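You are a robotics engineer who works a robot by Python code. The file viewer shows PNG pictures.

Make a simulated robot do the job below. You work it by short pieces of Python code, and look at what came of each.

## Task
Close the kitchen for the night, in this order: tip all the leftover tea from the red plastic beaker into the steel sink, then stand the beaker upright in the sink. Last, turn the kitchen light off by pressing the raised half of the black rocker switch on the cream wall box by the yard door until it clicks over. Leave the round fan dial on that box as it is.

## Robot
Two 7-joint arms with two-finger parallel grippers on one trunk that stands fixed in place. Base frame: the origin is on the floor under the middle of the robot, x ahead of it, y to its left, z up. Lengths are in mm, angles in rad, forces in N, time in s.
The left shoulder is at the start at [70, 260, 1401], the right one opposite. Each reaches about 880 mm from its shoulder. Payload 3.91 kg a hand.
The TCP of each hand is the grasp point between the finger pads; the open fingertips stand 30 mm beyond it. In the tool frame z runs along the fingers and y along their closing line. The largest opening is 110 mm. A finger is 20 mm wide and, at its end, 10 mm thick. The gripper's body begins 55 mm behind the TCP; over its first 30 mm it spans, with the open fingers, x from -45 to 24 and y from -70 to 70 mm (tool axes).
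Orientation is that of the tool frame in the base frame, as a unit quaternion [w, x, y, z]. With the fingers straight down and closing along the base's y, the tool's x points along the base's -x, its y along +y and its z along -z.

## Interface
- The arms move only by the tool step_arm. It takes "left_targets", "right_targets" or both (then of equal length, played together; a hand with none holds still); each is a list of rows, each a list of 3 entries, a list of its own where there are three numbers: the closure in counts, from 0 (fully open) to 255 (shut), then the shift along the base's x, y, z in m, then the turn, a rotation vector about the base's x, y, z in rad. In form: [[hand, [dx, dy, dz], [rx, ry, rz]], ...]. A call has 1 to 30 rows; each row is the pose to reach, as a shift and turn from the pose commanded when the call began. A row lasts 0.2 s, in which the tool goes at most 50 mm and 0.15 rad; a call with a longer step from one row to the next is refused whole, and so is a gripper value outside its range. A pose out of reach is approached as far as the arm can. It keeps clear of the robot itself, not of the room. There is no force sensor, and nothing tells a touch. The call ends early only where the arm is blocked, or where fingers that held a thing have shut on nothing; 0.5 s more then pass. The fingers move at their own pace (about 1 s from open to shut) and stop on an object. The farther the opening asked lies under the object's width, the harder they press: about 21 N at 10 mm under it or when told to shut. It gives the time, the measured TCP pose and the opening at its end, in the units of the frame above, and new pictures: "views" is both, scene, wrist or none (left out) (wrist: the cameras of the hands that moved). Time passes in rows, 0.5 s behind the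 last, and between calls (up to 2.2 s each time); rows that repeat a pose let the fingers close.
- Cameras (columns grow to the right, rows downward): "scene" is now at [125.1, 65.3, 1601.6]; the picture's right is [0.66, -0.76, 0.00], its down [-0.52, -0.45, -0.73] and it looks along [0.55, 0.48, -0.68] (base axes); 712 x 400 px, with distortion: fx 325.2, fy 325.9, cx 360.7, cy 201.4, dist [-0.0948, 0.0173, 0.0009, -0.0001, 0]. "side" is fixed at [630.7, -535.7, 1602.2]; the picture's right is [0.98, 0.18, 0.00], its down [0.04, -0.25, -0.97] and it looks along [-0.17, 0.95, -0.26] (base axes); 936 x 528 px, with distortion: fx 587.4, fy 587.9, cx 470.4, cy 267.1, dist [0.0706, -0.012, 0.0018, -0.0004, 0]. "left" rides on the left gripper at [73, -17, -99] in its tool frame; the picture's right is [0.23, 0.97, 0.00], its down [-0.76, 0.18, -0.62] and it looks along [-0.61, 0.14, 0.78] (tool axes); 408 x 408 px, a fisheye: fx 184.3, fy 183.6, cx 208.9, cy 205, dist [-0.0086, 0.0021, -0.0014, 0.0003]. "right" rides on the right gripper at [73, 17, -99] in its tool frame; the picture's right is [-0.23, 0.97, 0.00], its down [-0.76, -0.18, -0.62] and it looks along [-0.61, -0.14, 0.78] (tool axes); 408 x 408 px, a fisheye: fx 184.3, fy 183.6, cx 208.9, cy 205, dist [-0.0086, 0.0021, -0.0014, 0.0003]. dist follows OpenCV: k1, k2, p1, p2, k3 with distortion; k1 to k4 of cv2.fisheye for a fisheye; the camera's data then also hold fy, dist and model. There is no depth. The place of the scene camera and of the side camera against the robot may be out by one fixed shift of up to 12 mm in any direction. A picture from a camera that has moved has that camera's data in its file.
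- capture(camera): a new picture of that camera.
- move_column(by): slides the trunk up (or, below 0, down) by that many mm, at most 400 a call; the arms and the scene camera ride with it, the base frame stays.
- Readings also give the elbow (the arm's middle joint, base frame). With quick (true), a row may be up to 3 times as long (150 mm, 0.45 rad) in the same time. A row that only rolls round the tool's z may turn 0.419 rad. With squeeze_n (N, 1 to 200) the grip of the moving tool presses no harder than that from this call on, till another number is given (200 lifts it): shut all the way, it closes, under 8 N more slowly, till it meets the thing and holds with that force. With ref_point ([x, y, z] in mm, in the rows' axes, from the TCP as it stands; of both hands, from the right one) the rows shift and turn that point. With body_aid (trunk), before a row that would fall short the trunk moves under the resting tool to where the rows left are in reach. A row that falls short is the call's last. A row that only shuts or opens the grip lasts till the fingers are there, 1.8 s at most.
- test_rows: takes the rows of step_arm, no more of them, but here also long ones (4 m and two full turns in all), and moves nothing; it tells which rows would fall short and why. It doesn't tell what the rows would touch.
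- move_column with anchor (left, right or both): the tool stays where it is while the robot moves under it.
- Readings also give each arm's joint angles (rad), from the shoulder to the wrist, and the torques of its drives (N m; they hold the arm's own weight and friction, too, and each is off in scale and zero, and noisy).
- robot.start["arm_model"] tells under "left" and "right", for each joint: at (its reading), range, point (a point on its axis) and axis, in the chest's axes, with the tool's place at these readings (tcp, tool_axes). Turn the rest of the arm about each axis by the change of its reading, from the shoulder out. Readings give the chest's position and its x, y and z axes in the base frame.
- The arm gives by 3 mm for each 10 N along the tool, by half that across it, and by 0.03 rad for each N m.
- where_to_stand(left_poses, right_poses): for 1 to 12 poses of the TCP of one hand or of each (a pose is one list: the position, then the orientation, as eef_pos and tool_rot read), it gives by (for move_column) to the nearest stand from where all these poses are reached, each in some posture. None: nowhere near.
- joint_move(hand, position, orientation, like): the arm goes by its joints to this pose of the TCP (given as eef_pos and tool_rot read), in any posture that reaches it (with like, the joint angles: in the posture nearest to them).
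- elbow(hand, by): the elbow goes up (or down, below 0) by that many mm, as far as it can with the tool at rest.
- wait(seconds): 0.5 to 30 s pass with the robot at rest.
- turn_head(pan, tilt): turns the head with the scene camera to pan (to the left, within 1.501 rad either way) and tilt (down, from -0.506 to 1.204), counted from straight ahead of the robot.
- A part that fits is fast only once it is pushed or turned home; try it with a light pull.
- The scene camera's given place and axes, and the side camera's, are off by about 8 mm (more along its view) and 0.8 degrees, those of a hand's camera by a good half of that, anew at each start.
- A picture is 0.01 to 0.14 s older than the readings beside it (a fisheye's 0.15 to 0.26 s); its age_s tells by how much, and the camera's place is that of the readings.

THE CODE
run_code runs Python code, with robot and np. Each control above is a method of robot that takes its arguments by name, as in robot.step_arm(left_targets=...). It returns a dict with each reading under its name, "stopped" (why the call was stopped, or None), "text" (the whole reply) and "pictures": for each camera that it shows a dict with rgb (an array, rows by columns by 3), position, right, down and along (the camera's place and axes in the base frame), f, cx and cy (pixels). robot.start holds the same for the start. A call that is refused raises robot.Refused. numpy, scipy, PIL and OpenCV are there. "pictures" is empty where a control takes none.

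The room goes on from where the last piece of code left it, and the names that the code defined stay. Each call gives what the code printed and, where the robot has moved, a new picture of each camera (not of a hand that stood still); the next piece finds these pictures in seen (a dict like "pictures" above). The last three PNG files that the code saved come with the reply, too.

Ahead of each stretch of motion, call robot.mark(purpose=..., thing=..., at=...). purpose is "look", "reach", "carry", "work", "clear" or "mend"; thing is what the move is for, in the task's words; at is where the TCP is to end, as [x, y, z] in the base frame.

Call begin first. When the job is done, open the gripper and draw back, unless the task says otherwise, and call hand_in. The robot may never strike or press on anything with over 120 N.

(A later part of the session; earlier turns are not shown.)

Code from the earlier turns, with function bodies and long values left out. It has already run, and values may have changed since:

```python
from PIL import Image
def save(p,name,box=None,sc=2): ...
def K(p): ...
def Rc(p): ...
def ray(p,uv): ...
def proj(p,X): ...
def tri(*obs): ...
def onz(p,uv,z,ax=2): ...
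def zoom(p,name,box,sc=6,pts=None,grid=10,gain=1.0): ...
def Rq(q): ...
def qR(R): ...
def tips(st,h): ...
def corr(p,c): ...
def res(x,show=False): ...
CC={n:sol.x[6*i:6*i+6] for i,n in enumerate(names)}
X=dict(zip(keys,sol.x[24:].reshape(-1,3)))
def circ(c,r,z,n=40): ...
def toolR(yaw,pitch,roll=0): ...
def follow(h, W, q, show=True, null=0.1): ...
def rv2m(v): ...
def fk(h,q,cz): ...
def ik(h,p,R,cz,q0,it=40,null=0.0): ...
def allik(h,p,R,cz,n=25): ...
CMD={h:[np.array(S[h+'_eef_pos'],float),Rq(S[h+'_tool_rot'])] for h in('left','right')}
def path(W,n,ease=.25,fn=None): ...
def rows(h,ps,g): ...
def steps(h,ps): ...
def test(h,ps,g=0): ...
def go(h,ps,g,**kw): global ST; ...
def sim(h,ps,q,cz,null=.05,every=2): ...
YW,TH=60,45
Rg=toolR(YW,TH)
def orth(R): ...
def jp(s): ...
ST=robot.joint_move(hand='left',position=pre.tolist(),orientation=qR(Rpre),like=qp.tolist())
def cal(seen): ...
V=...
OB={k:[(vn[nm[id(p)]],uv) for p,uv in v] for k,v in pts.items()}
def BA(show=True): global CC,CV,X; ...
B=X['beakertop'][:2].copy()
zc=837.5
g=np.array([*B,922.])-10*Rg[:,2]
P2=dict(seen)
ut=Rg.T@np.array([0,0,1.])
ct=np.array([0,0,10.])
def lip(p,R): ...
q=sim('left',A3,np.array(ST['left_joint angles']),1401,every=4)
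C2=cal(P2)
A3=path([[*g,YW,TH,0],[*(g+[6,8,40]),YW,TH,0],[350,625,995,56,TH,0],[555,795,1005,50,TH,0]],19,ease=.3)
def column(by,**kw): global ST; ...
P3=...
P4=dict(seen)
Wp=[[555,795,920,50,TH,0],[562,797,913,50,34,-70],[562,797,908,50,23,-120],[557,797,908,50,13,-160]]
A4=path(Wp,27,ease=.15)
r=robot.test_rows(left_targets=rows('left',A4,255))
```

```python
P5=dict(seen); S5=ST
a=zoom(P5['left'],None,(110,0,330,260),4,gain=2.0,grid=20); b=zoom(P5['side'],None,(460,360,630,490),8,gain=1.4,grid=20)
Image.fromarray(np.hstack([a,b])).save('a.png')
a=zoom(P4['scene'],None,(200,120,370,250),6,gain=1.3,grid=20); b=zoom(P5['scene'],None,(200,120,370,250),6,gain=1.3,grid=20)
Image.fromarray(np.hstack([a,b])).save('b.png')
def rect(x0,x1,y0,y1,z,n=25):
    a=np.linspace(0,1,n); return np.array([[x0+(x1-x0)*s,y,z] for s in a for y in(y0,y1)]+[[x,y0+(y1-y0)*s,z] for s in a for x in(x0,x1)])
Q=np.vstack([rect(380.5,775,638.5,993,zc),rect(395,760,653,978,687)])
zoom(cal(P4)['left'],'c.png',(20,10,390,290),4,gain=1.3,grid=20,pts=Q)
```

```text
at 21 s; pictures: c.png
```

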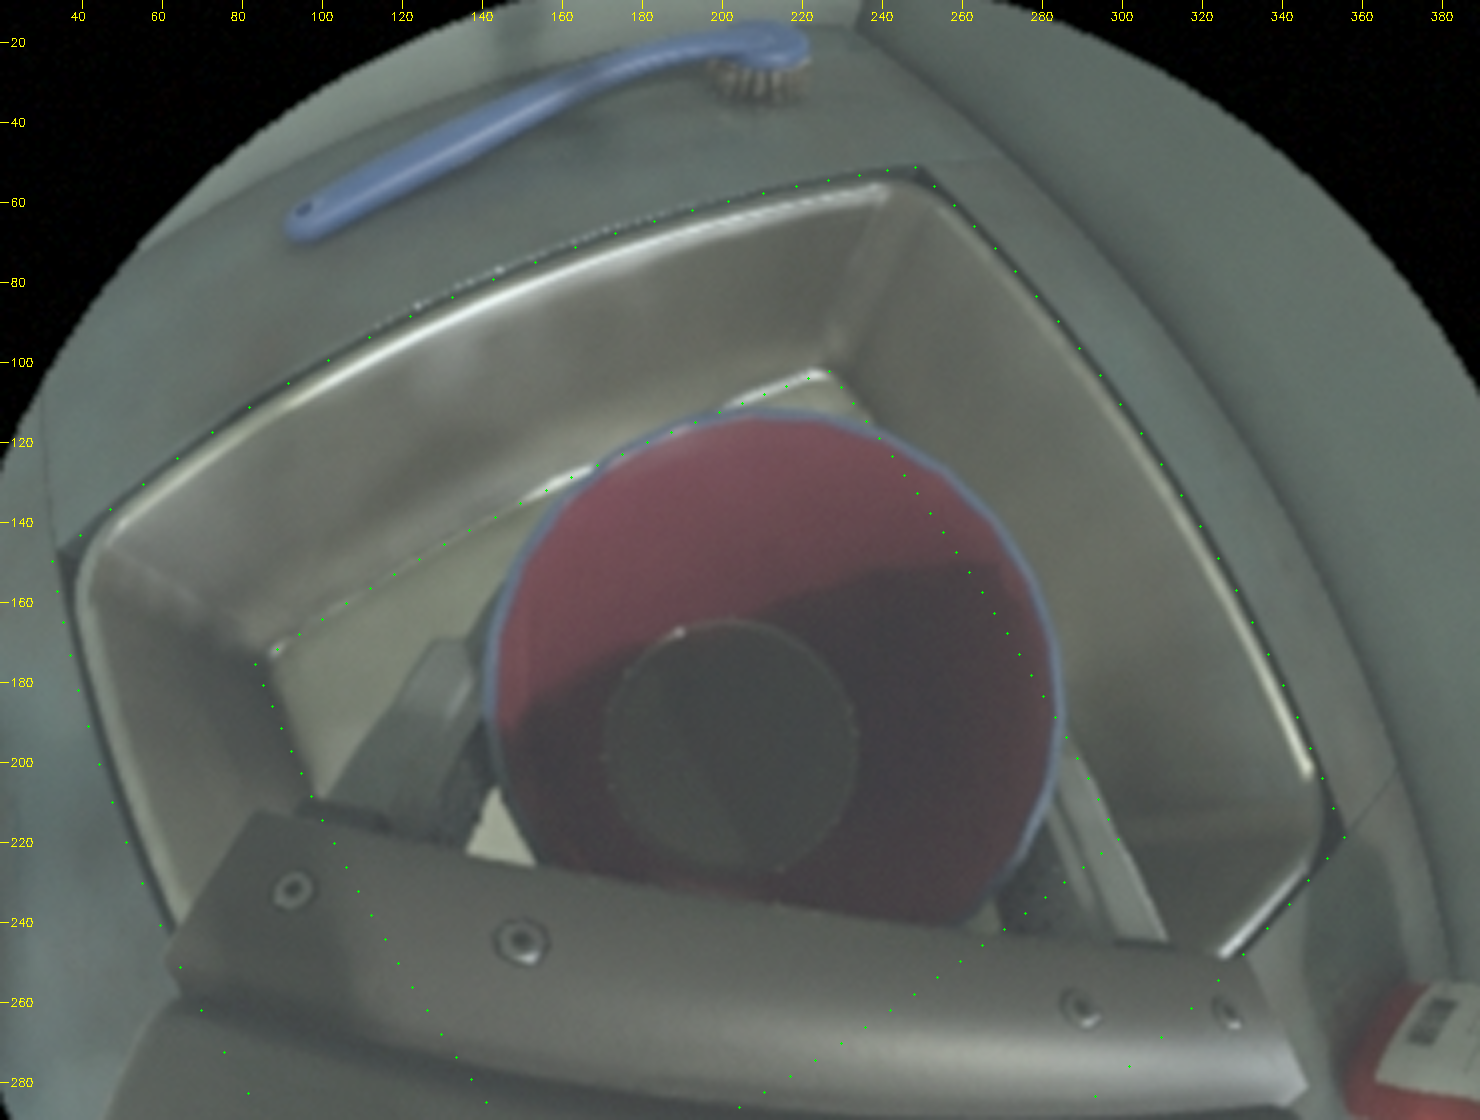

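View /workdir/runs/start0/a.png

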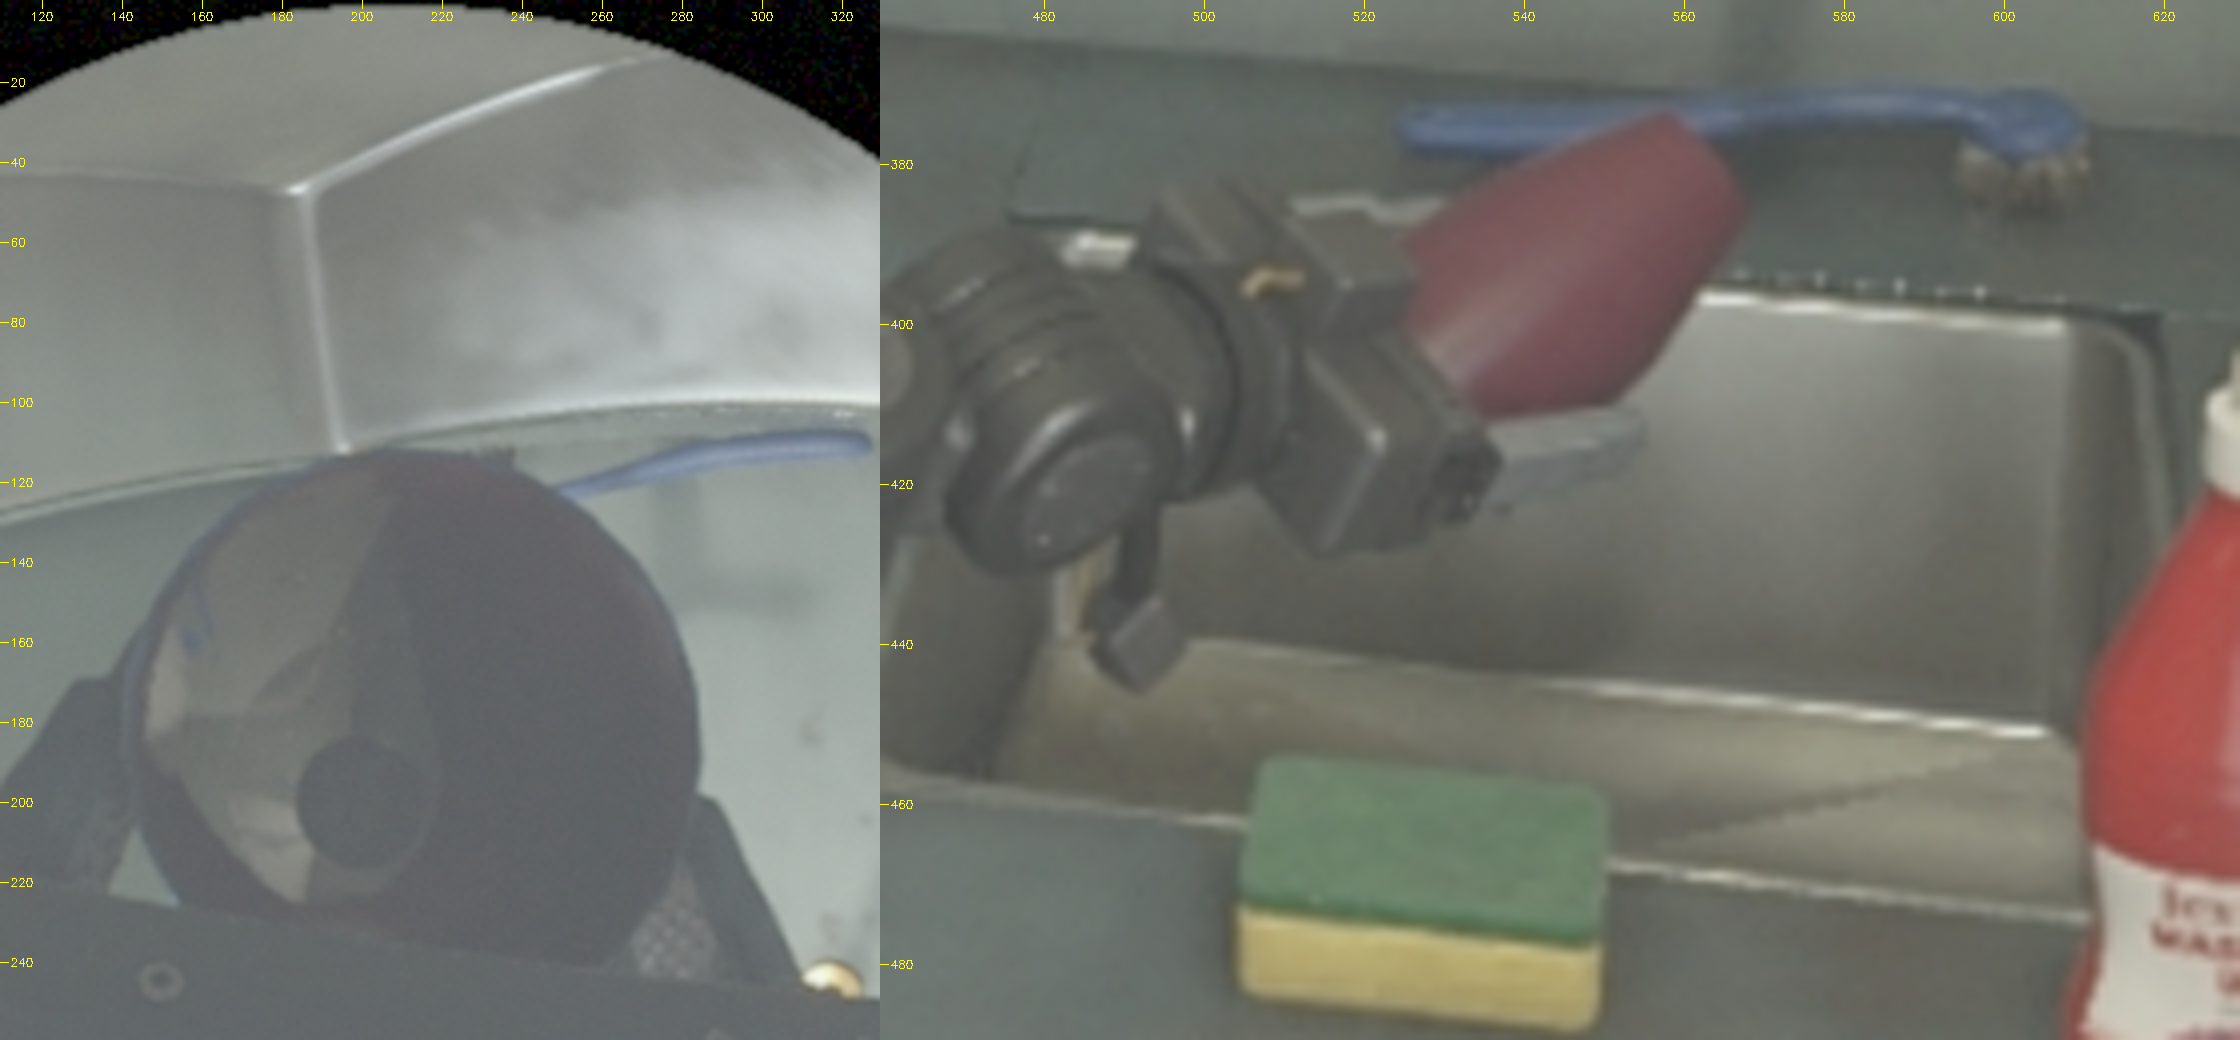

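View /workdir/runs/start0/b.png

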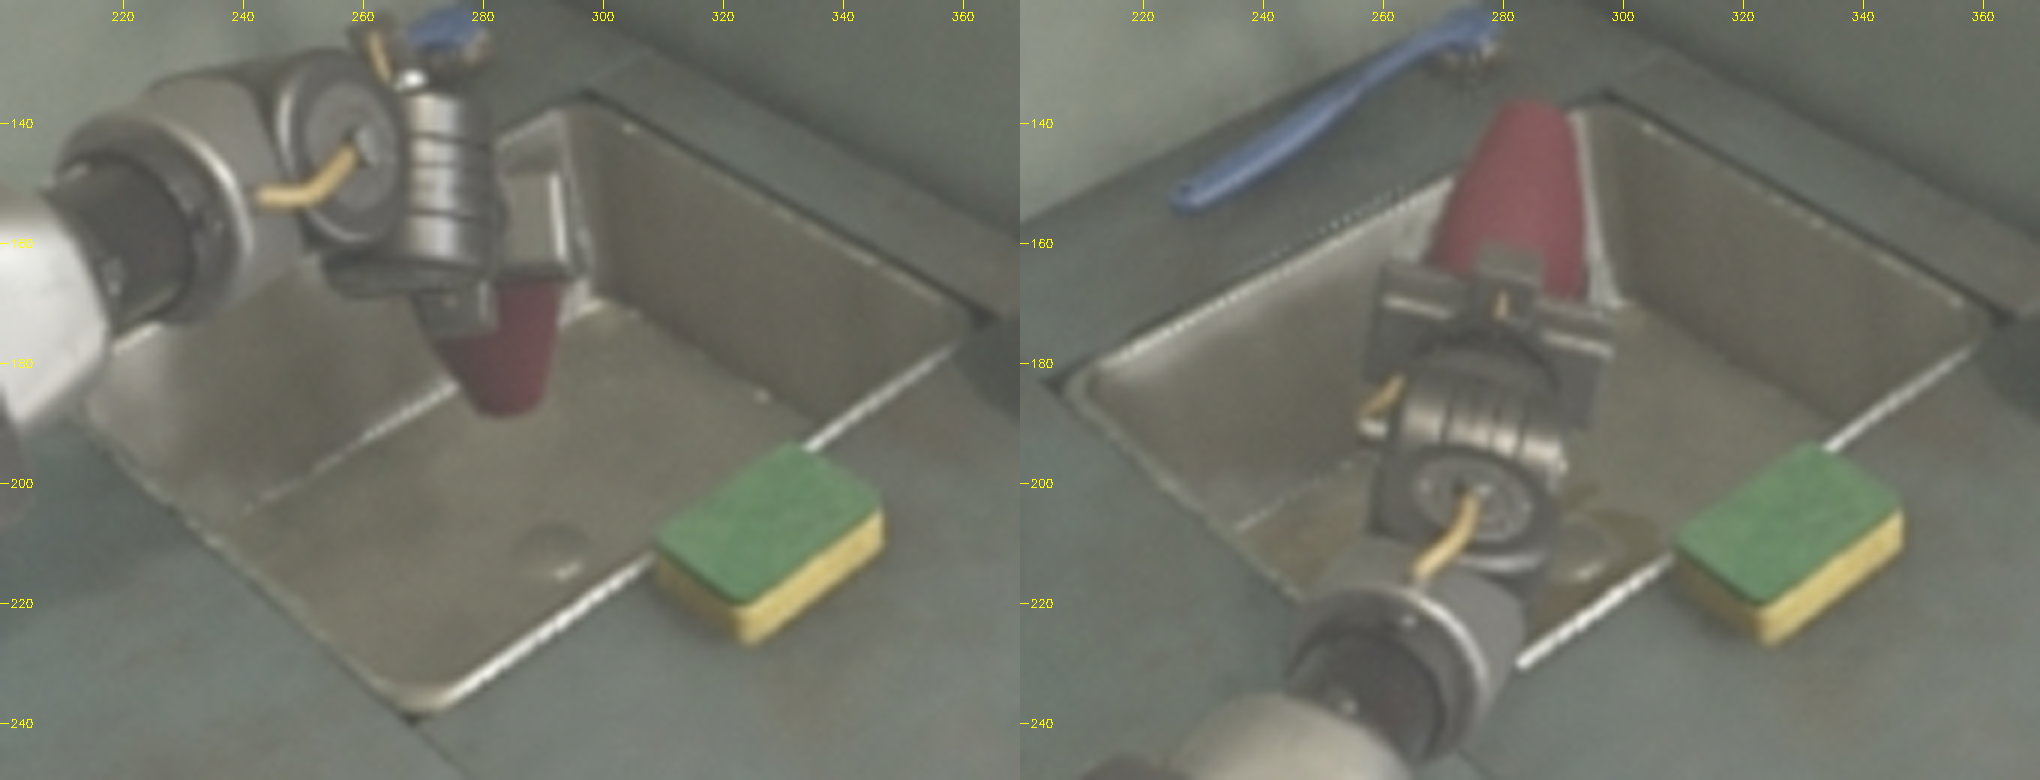

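```python
c5=robot.capture(camera='left'); print(c5['text']); L5=c5['pictures']['left']
Q=np.vstack([rect(380.5,775,638.5,993,zc),rect(395,760,653,978,686)])
zoom(corr(L5,CC['left']),'d1.png',(0,0,408,260),4,gain=1.6,grid=20,pts=Q)
zoom(corr(P3['left'],CC['left']),'d2.png',(40,30,380,290),4,gain=1.3,grid=20,pts=Q)
```

```text
taken
at 21 s; pictures: d1.png, d2.png
```

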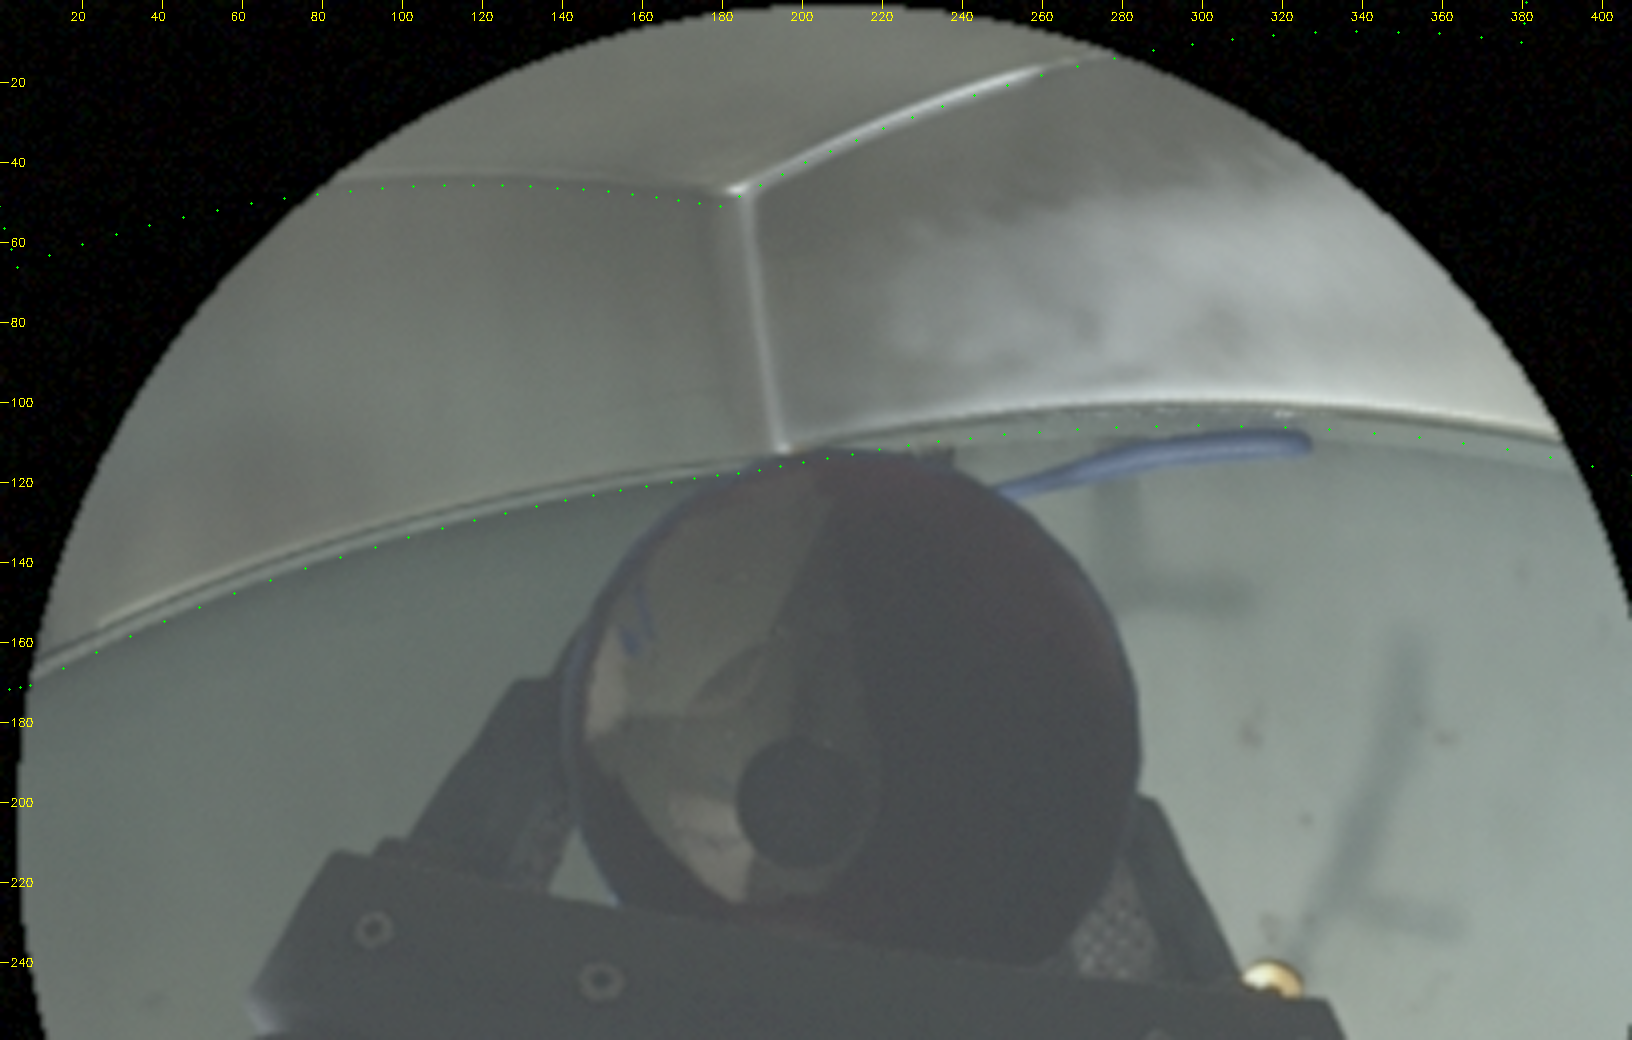

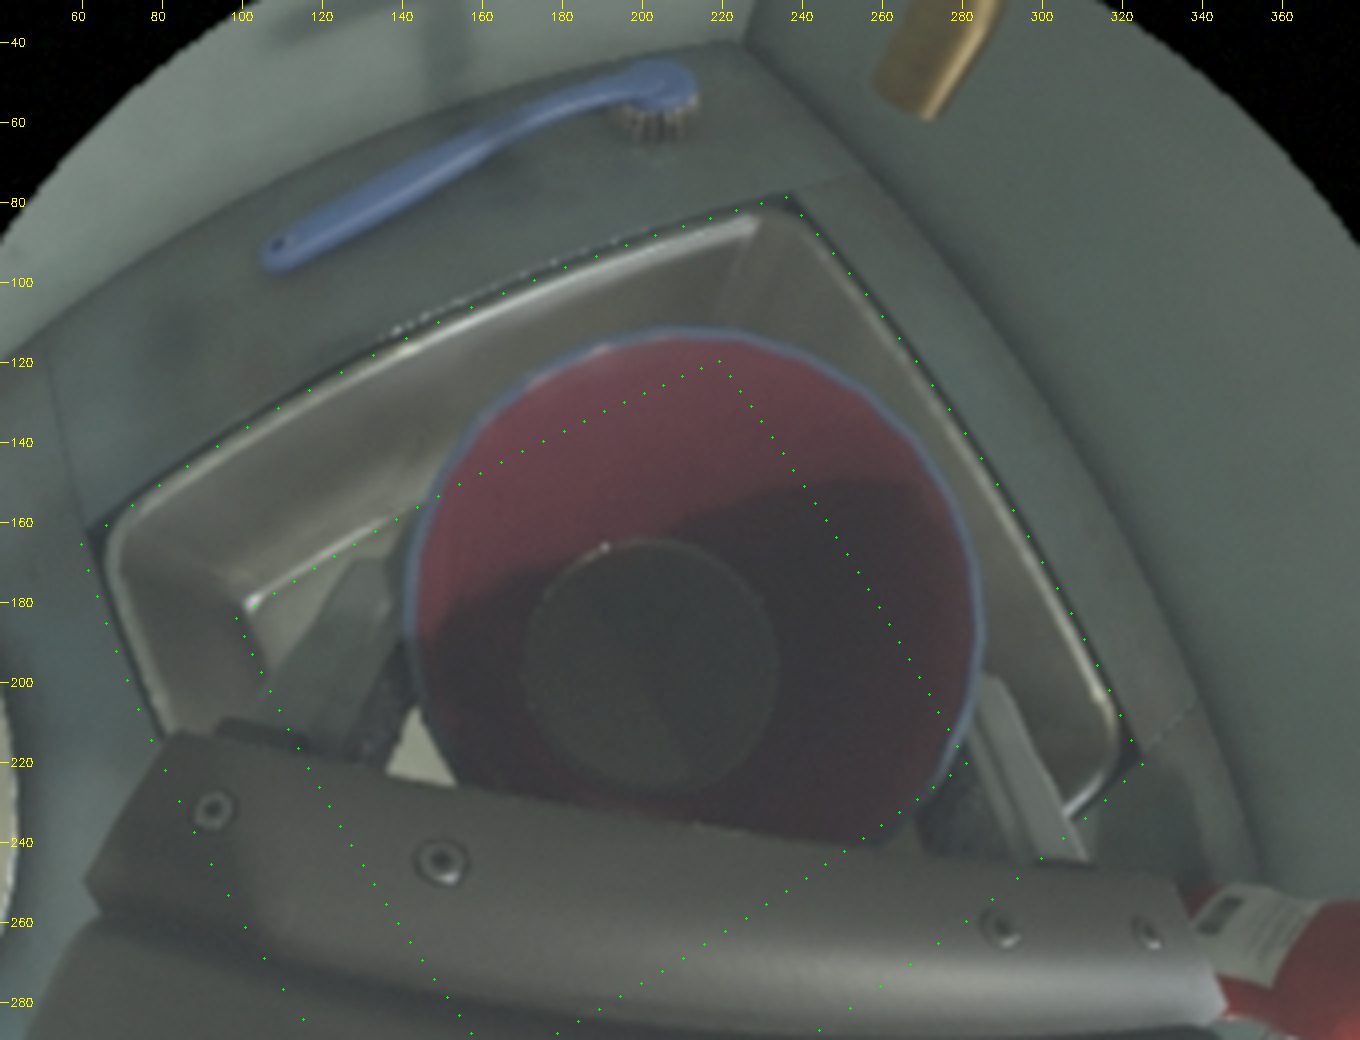

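```python
V.update({'l3':('left',P3['left']),'l4':('left',P4['left']),'l5':('left',L5),'sc4':('scene',P4['scene'])})
for v,d in {'l3':{'sinkBL':(61,162.5),'sinkBR':(237,77.5),'sinkFR':(325,217.7),'tap2':(265,55.5),'fBL':(102,180.5),'brush':(105,94),'bristle':(203.5,62)},
 'l4':{'sinkBL':(33.5,147.5),'sinkBR':(249.5,51.3),'sinkFR':(356.3,216.5),'fBL':(88.5,172),'fBR':(223.5,103),'brush':(90.8,66.5),'bristle':(209,32)},
 'l5':{'fBR':(183.5,47.3),'brush':(327.3,110.3),'sinkBR':(194,113.5)},
 'l1':{'fBR':(282,38.7)},'sd':{'fBL':(483.5,438.5),'brush':(524.6,375.3)},'sc0':{'brush':(231.5,172.5),'fBR':(301,186)},
 'sc4':{'sinkFL':(268,240),'sinkBR':(297.5,134.5),'sinkFR':(365,172.8),'drain':(291.5,211.5),'spongeFL':(324.3,227)}}.items():
    for k,uv in d.items(): OB.setdefault(k,[]).append((v,uv))
OB.pop('bristle')
BA()
```

```text
rms 0.5972776028433179
sinkFL [381.  640.1 834.1] [('sc0', [0.3, 0.1]), ('sd', [0.1, -0.8]), ('l0', [0.4, -0.2]), ('r0', [0.2, -0.5]), ('l1', [0.0, 0.1]), ('sc4', [0.4, 0.2])]
sinkBL [381.2 997.4 834.3] [('sc0', [-0.2, 0.2]), ('sd', [0.6, 0.2]), ('l0', [0.1, -0.1]), ('l1', [-0.2, -0.8]), ('l3', [-0.3, 0.3]), ('l4', [0.4, -0.0])]
sinkBR [780.3 997.7 833.1] [('sc0', [-0.0, -0.1]), ('sd', [-0.4, 0.7]), ('l3', [0.1, -0.0]), ('l4', [-0.4, -0.5]), ('l5', [-4.0, 0.6]), ('sc4', [-0.5, -0.2])]
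sinkFR [778.1 642.3 834.4] [('sc0', [0.2, -0.3]), ('l0', [-0.5, 0.5]), ('l1', [0.5, -0.1]), ('l3', [-0.3, 0.4]), ('l4', [-1.3, -0.1]), ('sc4', [0.0, -0.6])]
beakertop [228.6 497.5 947.9] [('sc0', [-0.0, -0.3]), ('sd', [0.0, -0.0]), ('l0', [0.1, -0.6]), ('r0', [-0.5, 0.3]), ('l1', [-0.0, -0.0])]
bottletop [ 759.8  529.7 1059.3] [('sc0', [0.0, -0.0]), ('sd', [-0.2, 0.2]), ('l0', [0.1, 1.0])]
spongeFL [515.3 561.8 835. ] [('sc0', [0.2, 0.4]), ('sd', [0.7, -0.4]), ('l0', [0.1, -0.3]), ('l1', [-0.8, 0.0]), ('sc4', [0.2, 0.3])]
drain [578.7 817.6 677. ] [('sc0', [0.4, 0.2]), ('l0', [0.8, -0.3]), ('r0', [1.4, 0.4]), ('l1', [0.2, 0.1]), ('sc4', [-0.2, 0.2])]
tap1 [ 510.5  927.9 1139.1] [('sc0', [0.1, -0.1]), ('sd', [-0.1, 0.1]), ('l0', [0.1, -0.0])]
tap2 [ 661.   880.2 1024.7] [('sc0', [-0.2, -0.1]), ('sd', [-0.3, 1.2]), ('l3', [0.1, -0.2])]
tap1wall [ 510.8 1151.4 1188.3] [('sc0', [-0.1, -0.0]), ('sd', [-0.1, 0.2]), ('l0', [-0.0, 0.4])]
tap2wall [ 660.3 1144.8 1081.3] [('sc0', [-0.0, -0.3]), ('sd', [-0.1, 0.2]), ('l0', [-0.0, -0.1])]
tap1handle [ 437.3  989.  1232.2] [('sc0', [-0.1, 0.6]), ('sd', [0.2, -0.5]), ('l0', [-0.1, 0.1])]
tap2handle [ 587.6  942.2 1121.4] [('sc0', [-0.3, 0.6]), ('sd', [0.2, -0.3]), ('l0', [-0.3, 0.2])]
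dial [ 786.1  262.9 1351.5] [('sc0', [-0.0, 0.2]), ('sd', [0.0, -0.1])]
lever [ 784.1  158.7 1361.4] [('sc0', [-0.0, 0.2]), ('sd', [0.0, -0.1])]
boxBR [ 811.9  111.9 1292.6] [('sc0', [-0.0, -0.0]), ('sd', [-0.0, 0.1])]
boxBL [ 811.6  324.5 1292.4] [('sc0', [0.1, -0.2]), ('sd', [-0.1, 0.0])]
boxTL [ 811.9  324.2 1404.9] [('sc0', [-0.1, 0.4]), ('sd', [0.1, -0.1])]
boxTR [ 811.5  111.8 1404.4] [('sc0', [0.0, -0.1]), ('sd', [-0.0, -0.1])]
plateBR [ 808.8  147.2 1332.8] [('sc0', [-0.0, 0.1]), ('sd', [0.0, -0.1])]
plateTL [ 807.4  168.8 1365.4] [('sc0', [0.0, -0.3]), ('sd', [-0.1, 0.2])]
fBL [406.2 980.  682.5] [('l3', [0.7, -0.2]), ('l4', [-0.2, 0.0]), ('sd', [-0.4, -0.1])]
brush [ 514.2 1083.   840.1] [('l3', [-0.3, 0.2]), ('l4', [0.3, -0.1]), ('l5', [-0.1, 0.2]), ('sd', [0.3, 0.1]), ('sc0', [-0.6, 0.1])]
fBR [751.5 979.5 683.5] [('l4', [0.5, 0.2]), ('l5', [0.3, 0.1]), ('l1', [-0.8, 0.1]), ('sc0', [0.3, -0.3])]
{'scene': array([-15.081,  -1.224,  15.435,  -0.002,  -0.005,  -0.015]), 'side': array([-3.516,  7.206,  9.095,  0.002,  0.006, -0.003]), 'left': array([ 0.39 ,  2.36 ,  0.488, -0.012, -0.006,  0.006]), 'right': array([-4.536,  0.171,  4.186, -0.004,  0.01 ,  0.008])}
at 21 s; pictures: none, as the robot has not moved
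```

```python
Rp=toolR(70,TH); pl=np.array([518,818,0.])-10*Rp[:,2]; pl[2]=774
A5=path([[557,797,908,50,13,-160],[548,803,912,57,30,-85],[pl[0],pl[1],900,70,TH,0]],25,ease=.15)
r=robot.test_rows(left_targets=rows('left',A5,255)); print(steps('left',A5),r['text'])
sim('left',A5,np.array(ST['left_joint angles']),1316,every=4)
if 'every row is in reach' in r['text'] and steps('left',A5)[1]<.15:
    robot.mark(purpose='carry',thing='red plastic beaker',at=pl.round(1).tolist())
    go('left',A5,255,views='wrist'); P6=ST['pictures']; S6=ST
    zoom(P6['left'],'e1.png',(110,90,320,260),6,gain=1.4)
```

```text
(np.float64(4.1), 0.122) every row is in reach
0 [557. 797. 908.] [ 0.35  0.55  0.33  0.85  0.23 -0.16  0.03] 0.000 [ 206.  465. 1027.]
4 [556. 799. 911.] [ 0.33  0.62  0.17  0.9   0.25 -0.35 -0.2 ] 0.000 [ 196.  486. 1038.]
8 [552. 801. 912.] [ 0.32  0.73 -0.01  0.94  0.2  -0.55 -0.44] 0.000 [ 188.  513. 1059.]
12 [547. 804. 912.] [ 0.35  0.84 -0.18  0.95  0.06 -0.7  -0.67] 0.000 [ 187.  538. 1086.]
16 [538. 806. 909.] [ 0.42  0.93 -0.33  0.94 -0.13 -0.79 -0.89] 0.000 [ 192.  556. 1113.]
20 [525. 809. 904.] [ 0.51  0.98 -0.47  0.89 -0.35 -0.81 -1.15] 0.000 [ 202.  567. 1136.]
24 [516. 811. 900.] [ 0.58  1.   -0.56  0.84 -0.47 -0.8  -1.33] 0.000 [ 211.  570. 1149.]
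time_s: 26.4
left_eef_pos: [515.3, 811.3, 900.1]
left_tool_rot: [-0.218, 0.757, 0.531, 0.313]
left_gripper_width: 83.9
left_joint angles: [0.579, 1.005, -0.56, 0.845, -0.475, -0.806, -1.323]
left_joint torques: [19.5, 12.18, 6.49, 3.45, 1.03, -0.04, 0.05]
left_elbow: [207.8, 569.7, 1149.9]
right_eef_pos: [311.5, 58.4, 1459.8]
right_tool_rot: [0.0, 0.0, 1.0, -0.001]
right_gripper_width: 110.0
right_joint angles: [2.878, -0.112, -1.845, 1.536, -1.011, 1.306, -2.845]
right_joint torques: [8.17, 9.11, 1.74, -6.98, -0.06, 0.11, 0.03]
right_elbow: [173.1, -190.0, 1674.2]
left joints allow a turn about the tool's z of: [2.793, -6.283]
trunk travel left (down, up): [-826.0, 114.0]
chest position: [0.8, -0.4, 1315.4]
chest axes: [[1.0, 0.0, -0.0003], [0.0, 1.0, -0.0003], [0.0003, 0.0003, 1.0]]
head pan, tilt: [0.714, 0.752]
err [-0.3 -0.1  0.1] [-0.004 -0.001  0.001] None
at 26 s; pictures: scene, left, side, e1.png
```

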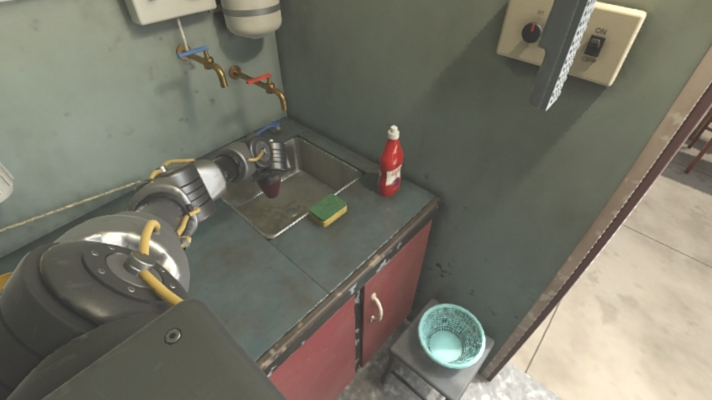

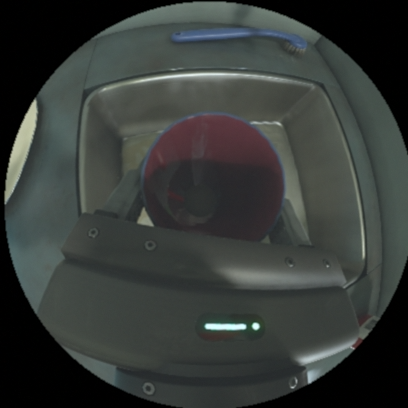

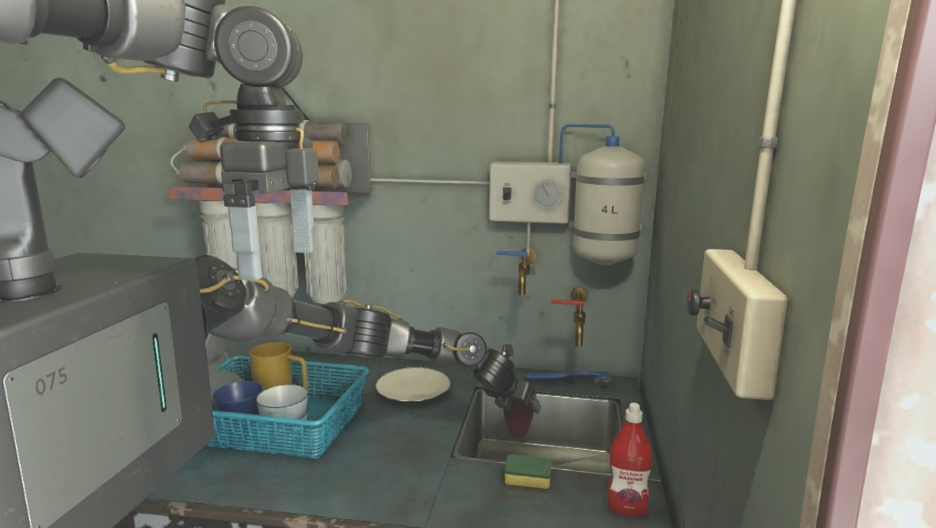

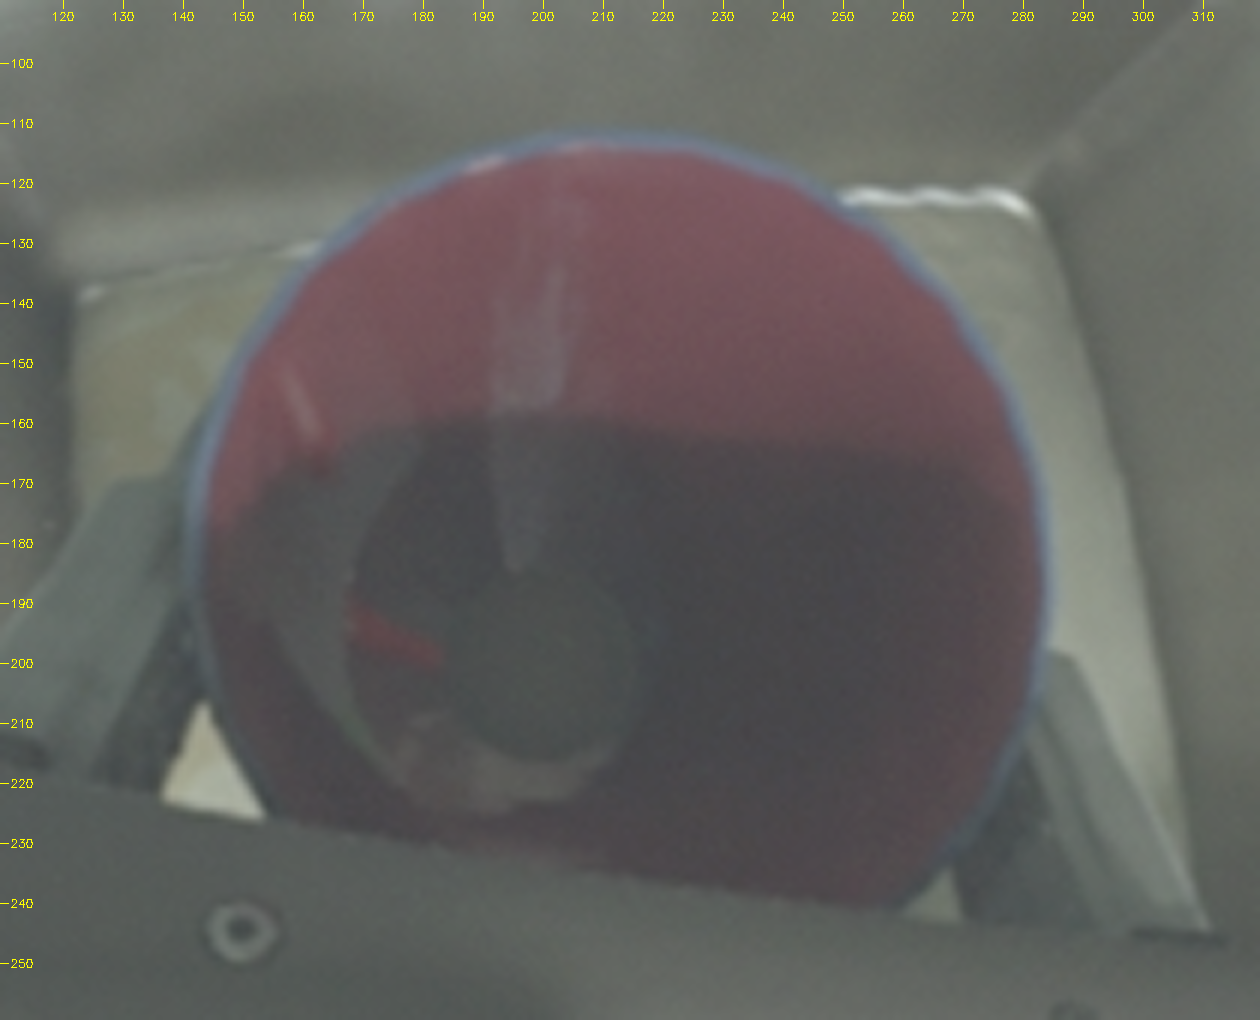

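```python
P6b=dict(seen)
column(-114)
```

```text
time_s: 28.4
left_eef_pos: [515.1, 810.6, 787.5]
left_tool_rot: [-0.217, 0.757, 0.531, 0.314]
left_gripper_width: 83.9
left_joint angles: [0.565, 1.0, -0.527, 0.852, -0.466, -0.817, -1.347]
left_joint torques: [19.8, 11.63, 6.0, 3.37, 1.02, -0.03, -0.03]
left_elbow: [206.7, 565.6, 1036.0]
right_eef_pos: [310.9, 57.8, 1346.4]
right_tool_rot: [0.0, 0.0, 1.0, -0.001]
right_gripper_width: 110.0
right_joint angles: [2.88, -0.112, -1.848, 1.532, -1.012, 1.309, -2.85]
right_joint torques: [7.94, 9.34, 2.07, -6.7, -0.12, -0.04, 0.09]
right_elbow: [175.2, -190.0, 1556.5]
trunk travel left (down, up): [-712.0, 228.0]
chest position: [-0.3, -0.4, 1201.8]
chest axes: [[1.0, 0.0001, 0.0], [-0.0001, 1.0, -0.0001], [0.0, 0.0001, 1.0]]
head pan, tilt: [0.714, 0.752]
left err [-0.5 -0.8  1.5]
right err [-0.3 -0.2 -0.1]
at 28 s; pictures: scene, right, left, side
```

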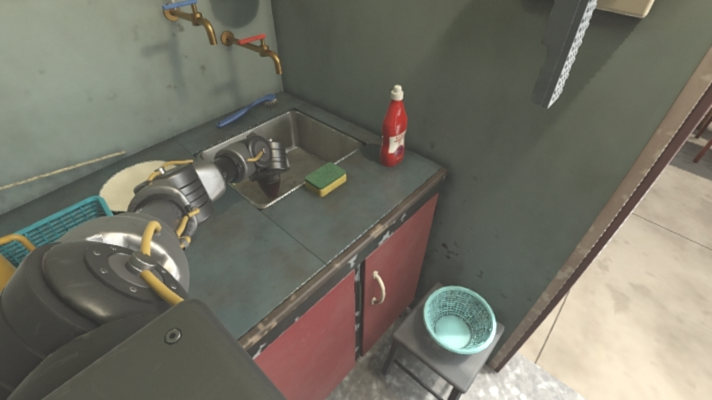

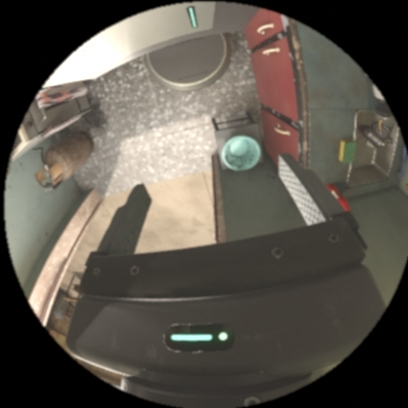

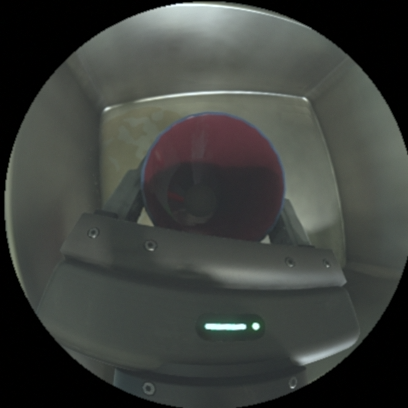

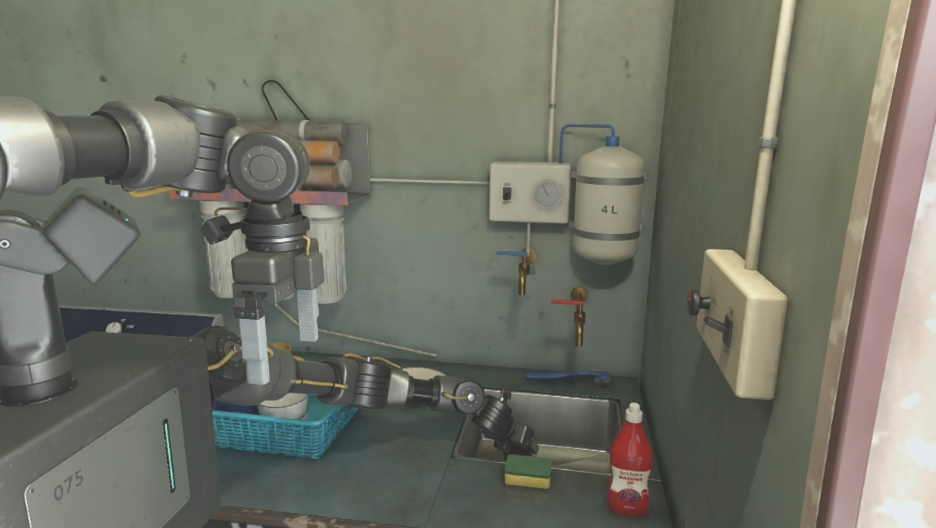

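```python
P7=dict(seen); S7=ST; C7=cal(P7)
Q=np.vstack([[X['fBL'],X['fBR']],rect(399,760,658,981,682),circ(X['drain'],25,678)])
zoom(C7['left'],'f1.png',(80,70,370,290),5,gain=1.4,grid=10,pts=Q)
zoom(C7['scene'],'f2.png',(220,120,330,220),11,gain=1.6,grid=10,pts=np.vstack([circ(X['drain'],25,678),circ((517.5,817.3),21,693)]))
```

```text
at 28 s; pictures: f1.png, f2.png
```

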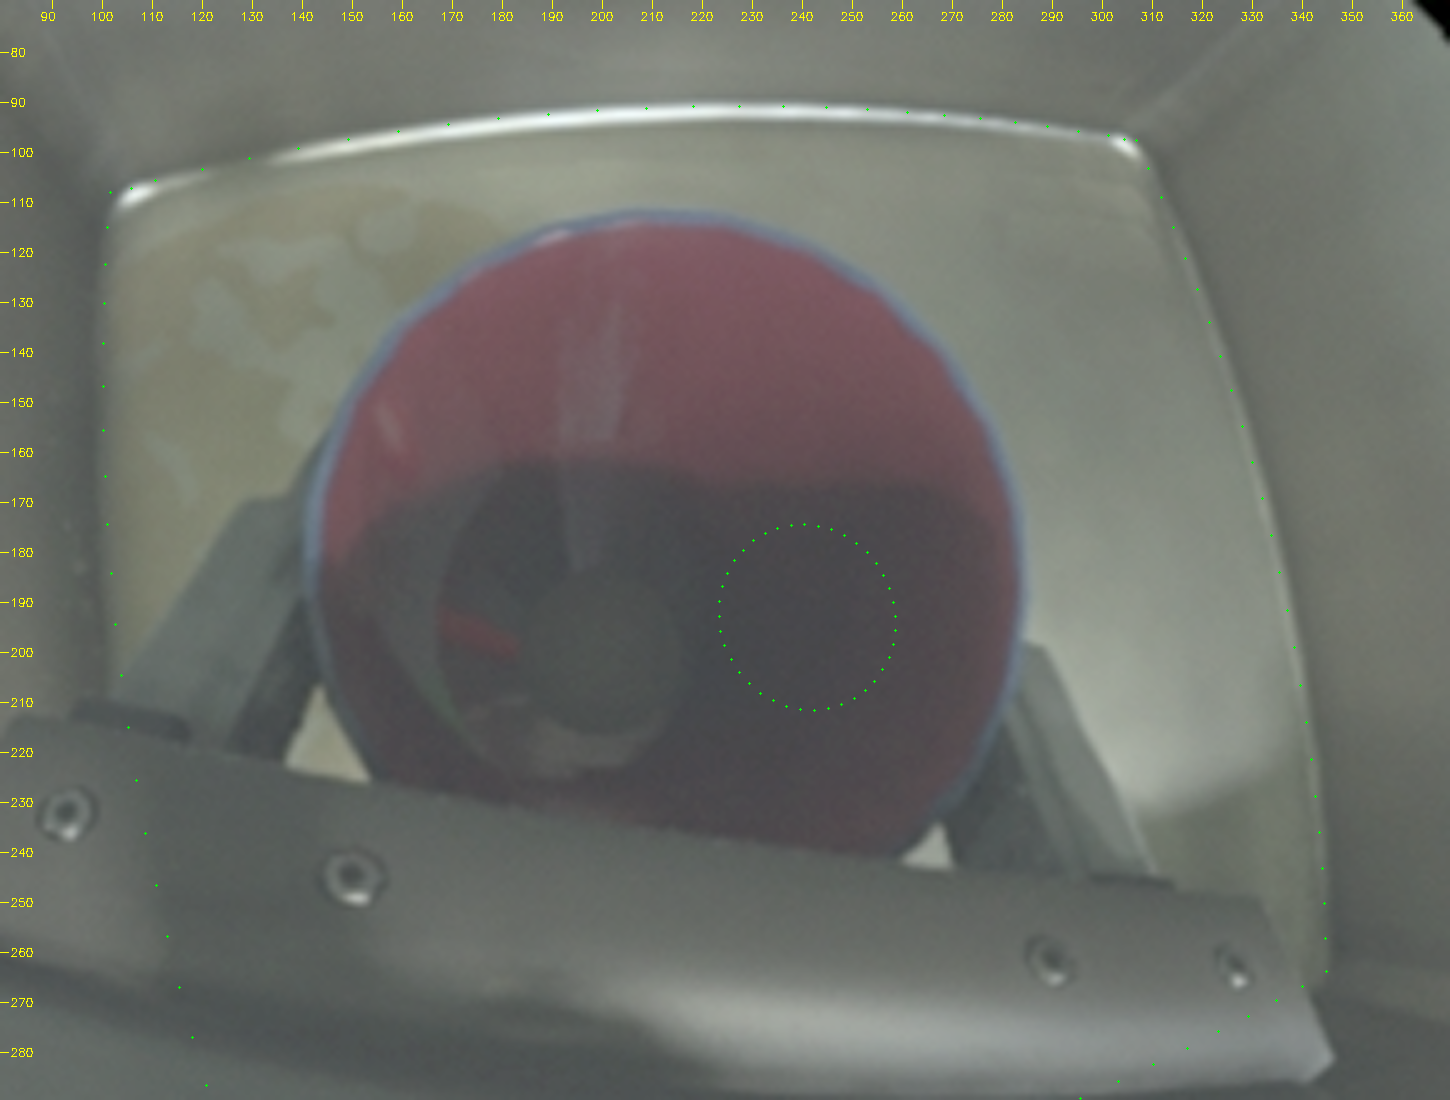

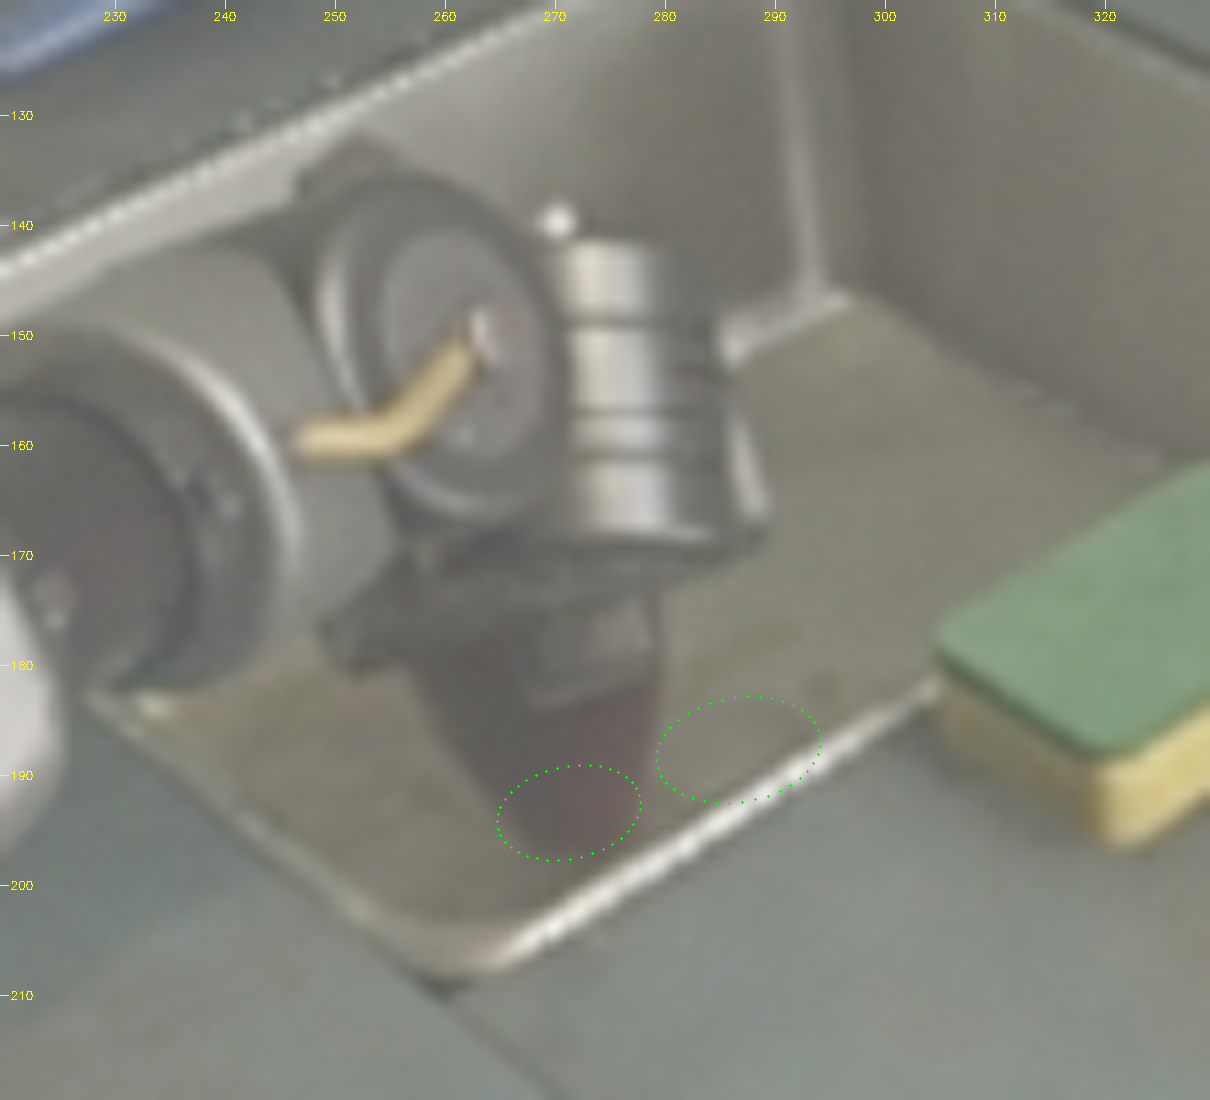

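```python
A6=[(np.array([pl[0],pl[1],z]),Rp) for z in (782.5,779,776.5,774.5,773)]
go('left',A6,255,views='wrist')
P8=ST['pictures']
a=zoom(P7['left'],None,(130,100,300,250),5,gain=1.4); b=zoom(P8['left'],None,(130,100,300,250),5,gain=1.4)
Image.fromarray(np.hstack([a,b])).save('g1.png')
```

```text
time_s: 29.8
left_eef_pos: [515.9, 811.2, 773.6]
left_tool_rot: [-0.221, 0.756, 0.53, 0.314]
left_gripper_width: 83.9
left_joint angles: [0.574, 0.977, -0.557, 0.806, -0.424, -0.794, -1.37]
left_joint torques: [20.53, 11.35, 5.88, 2.87, 1.04, -0.03, -0.02]
left_elbow: [212.9, 563.8, 1027.8]
right_eef_pos: [311.5, 58.5, 1345.4]
right_tool_rot: [0.0, 0.0, 1.0, -0.001]
right_gripper_width: 110.0
right_joint angles: [2.88, -0.113, -1.847, 1.532, -1.012, 1.309, -2.848]
right_joint torques: [8.4, 8.84, 1.76, -7.02, -0.07, 0.04, 0.08]
right_elbow: [175.2, -190.0, 1556.5]
left joints allow a turn about the tool's z of: [2.967, -6.283]
trunk travel left (down, up): [-712.0, 228.0]
chest position: [-0.1, -0.1, 1201.7]
chest axes: [[1.0, 0.0, -0.0001], [0.0, 1.0, -0.0005], [0.0001, 0.0005, 1.0]]
head pan, tilt: [0.714, 0.752]
err [ 0.3 -0.2  0.6] [0.003 0.    0.002] None
at 30 s; pictures: scene, left, side, g1.png
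```

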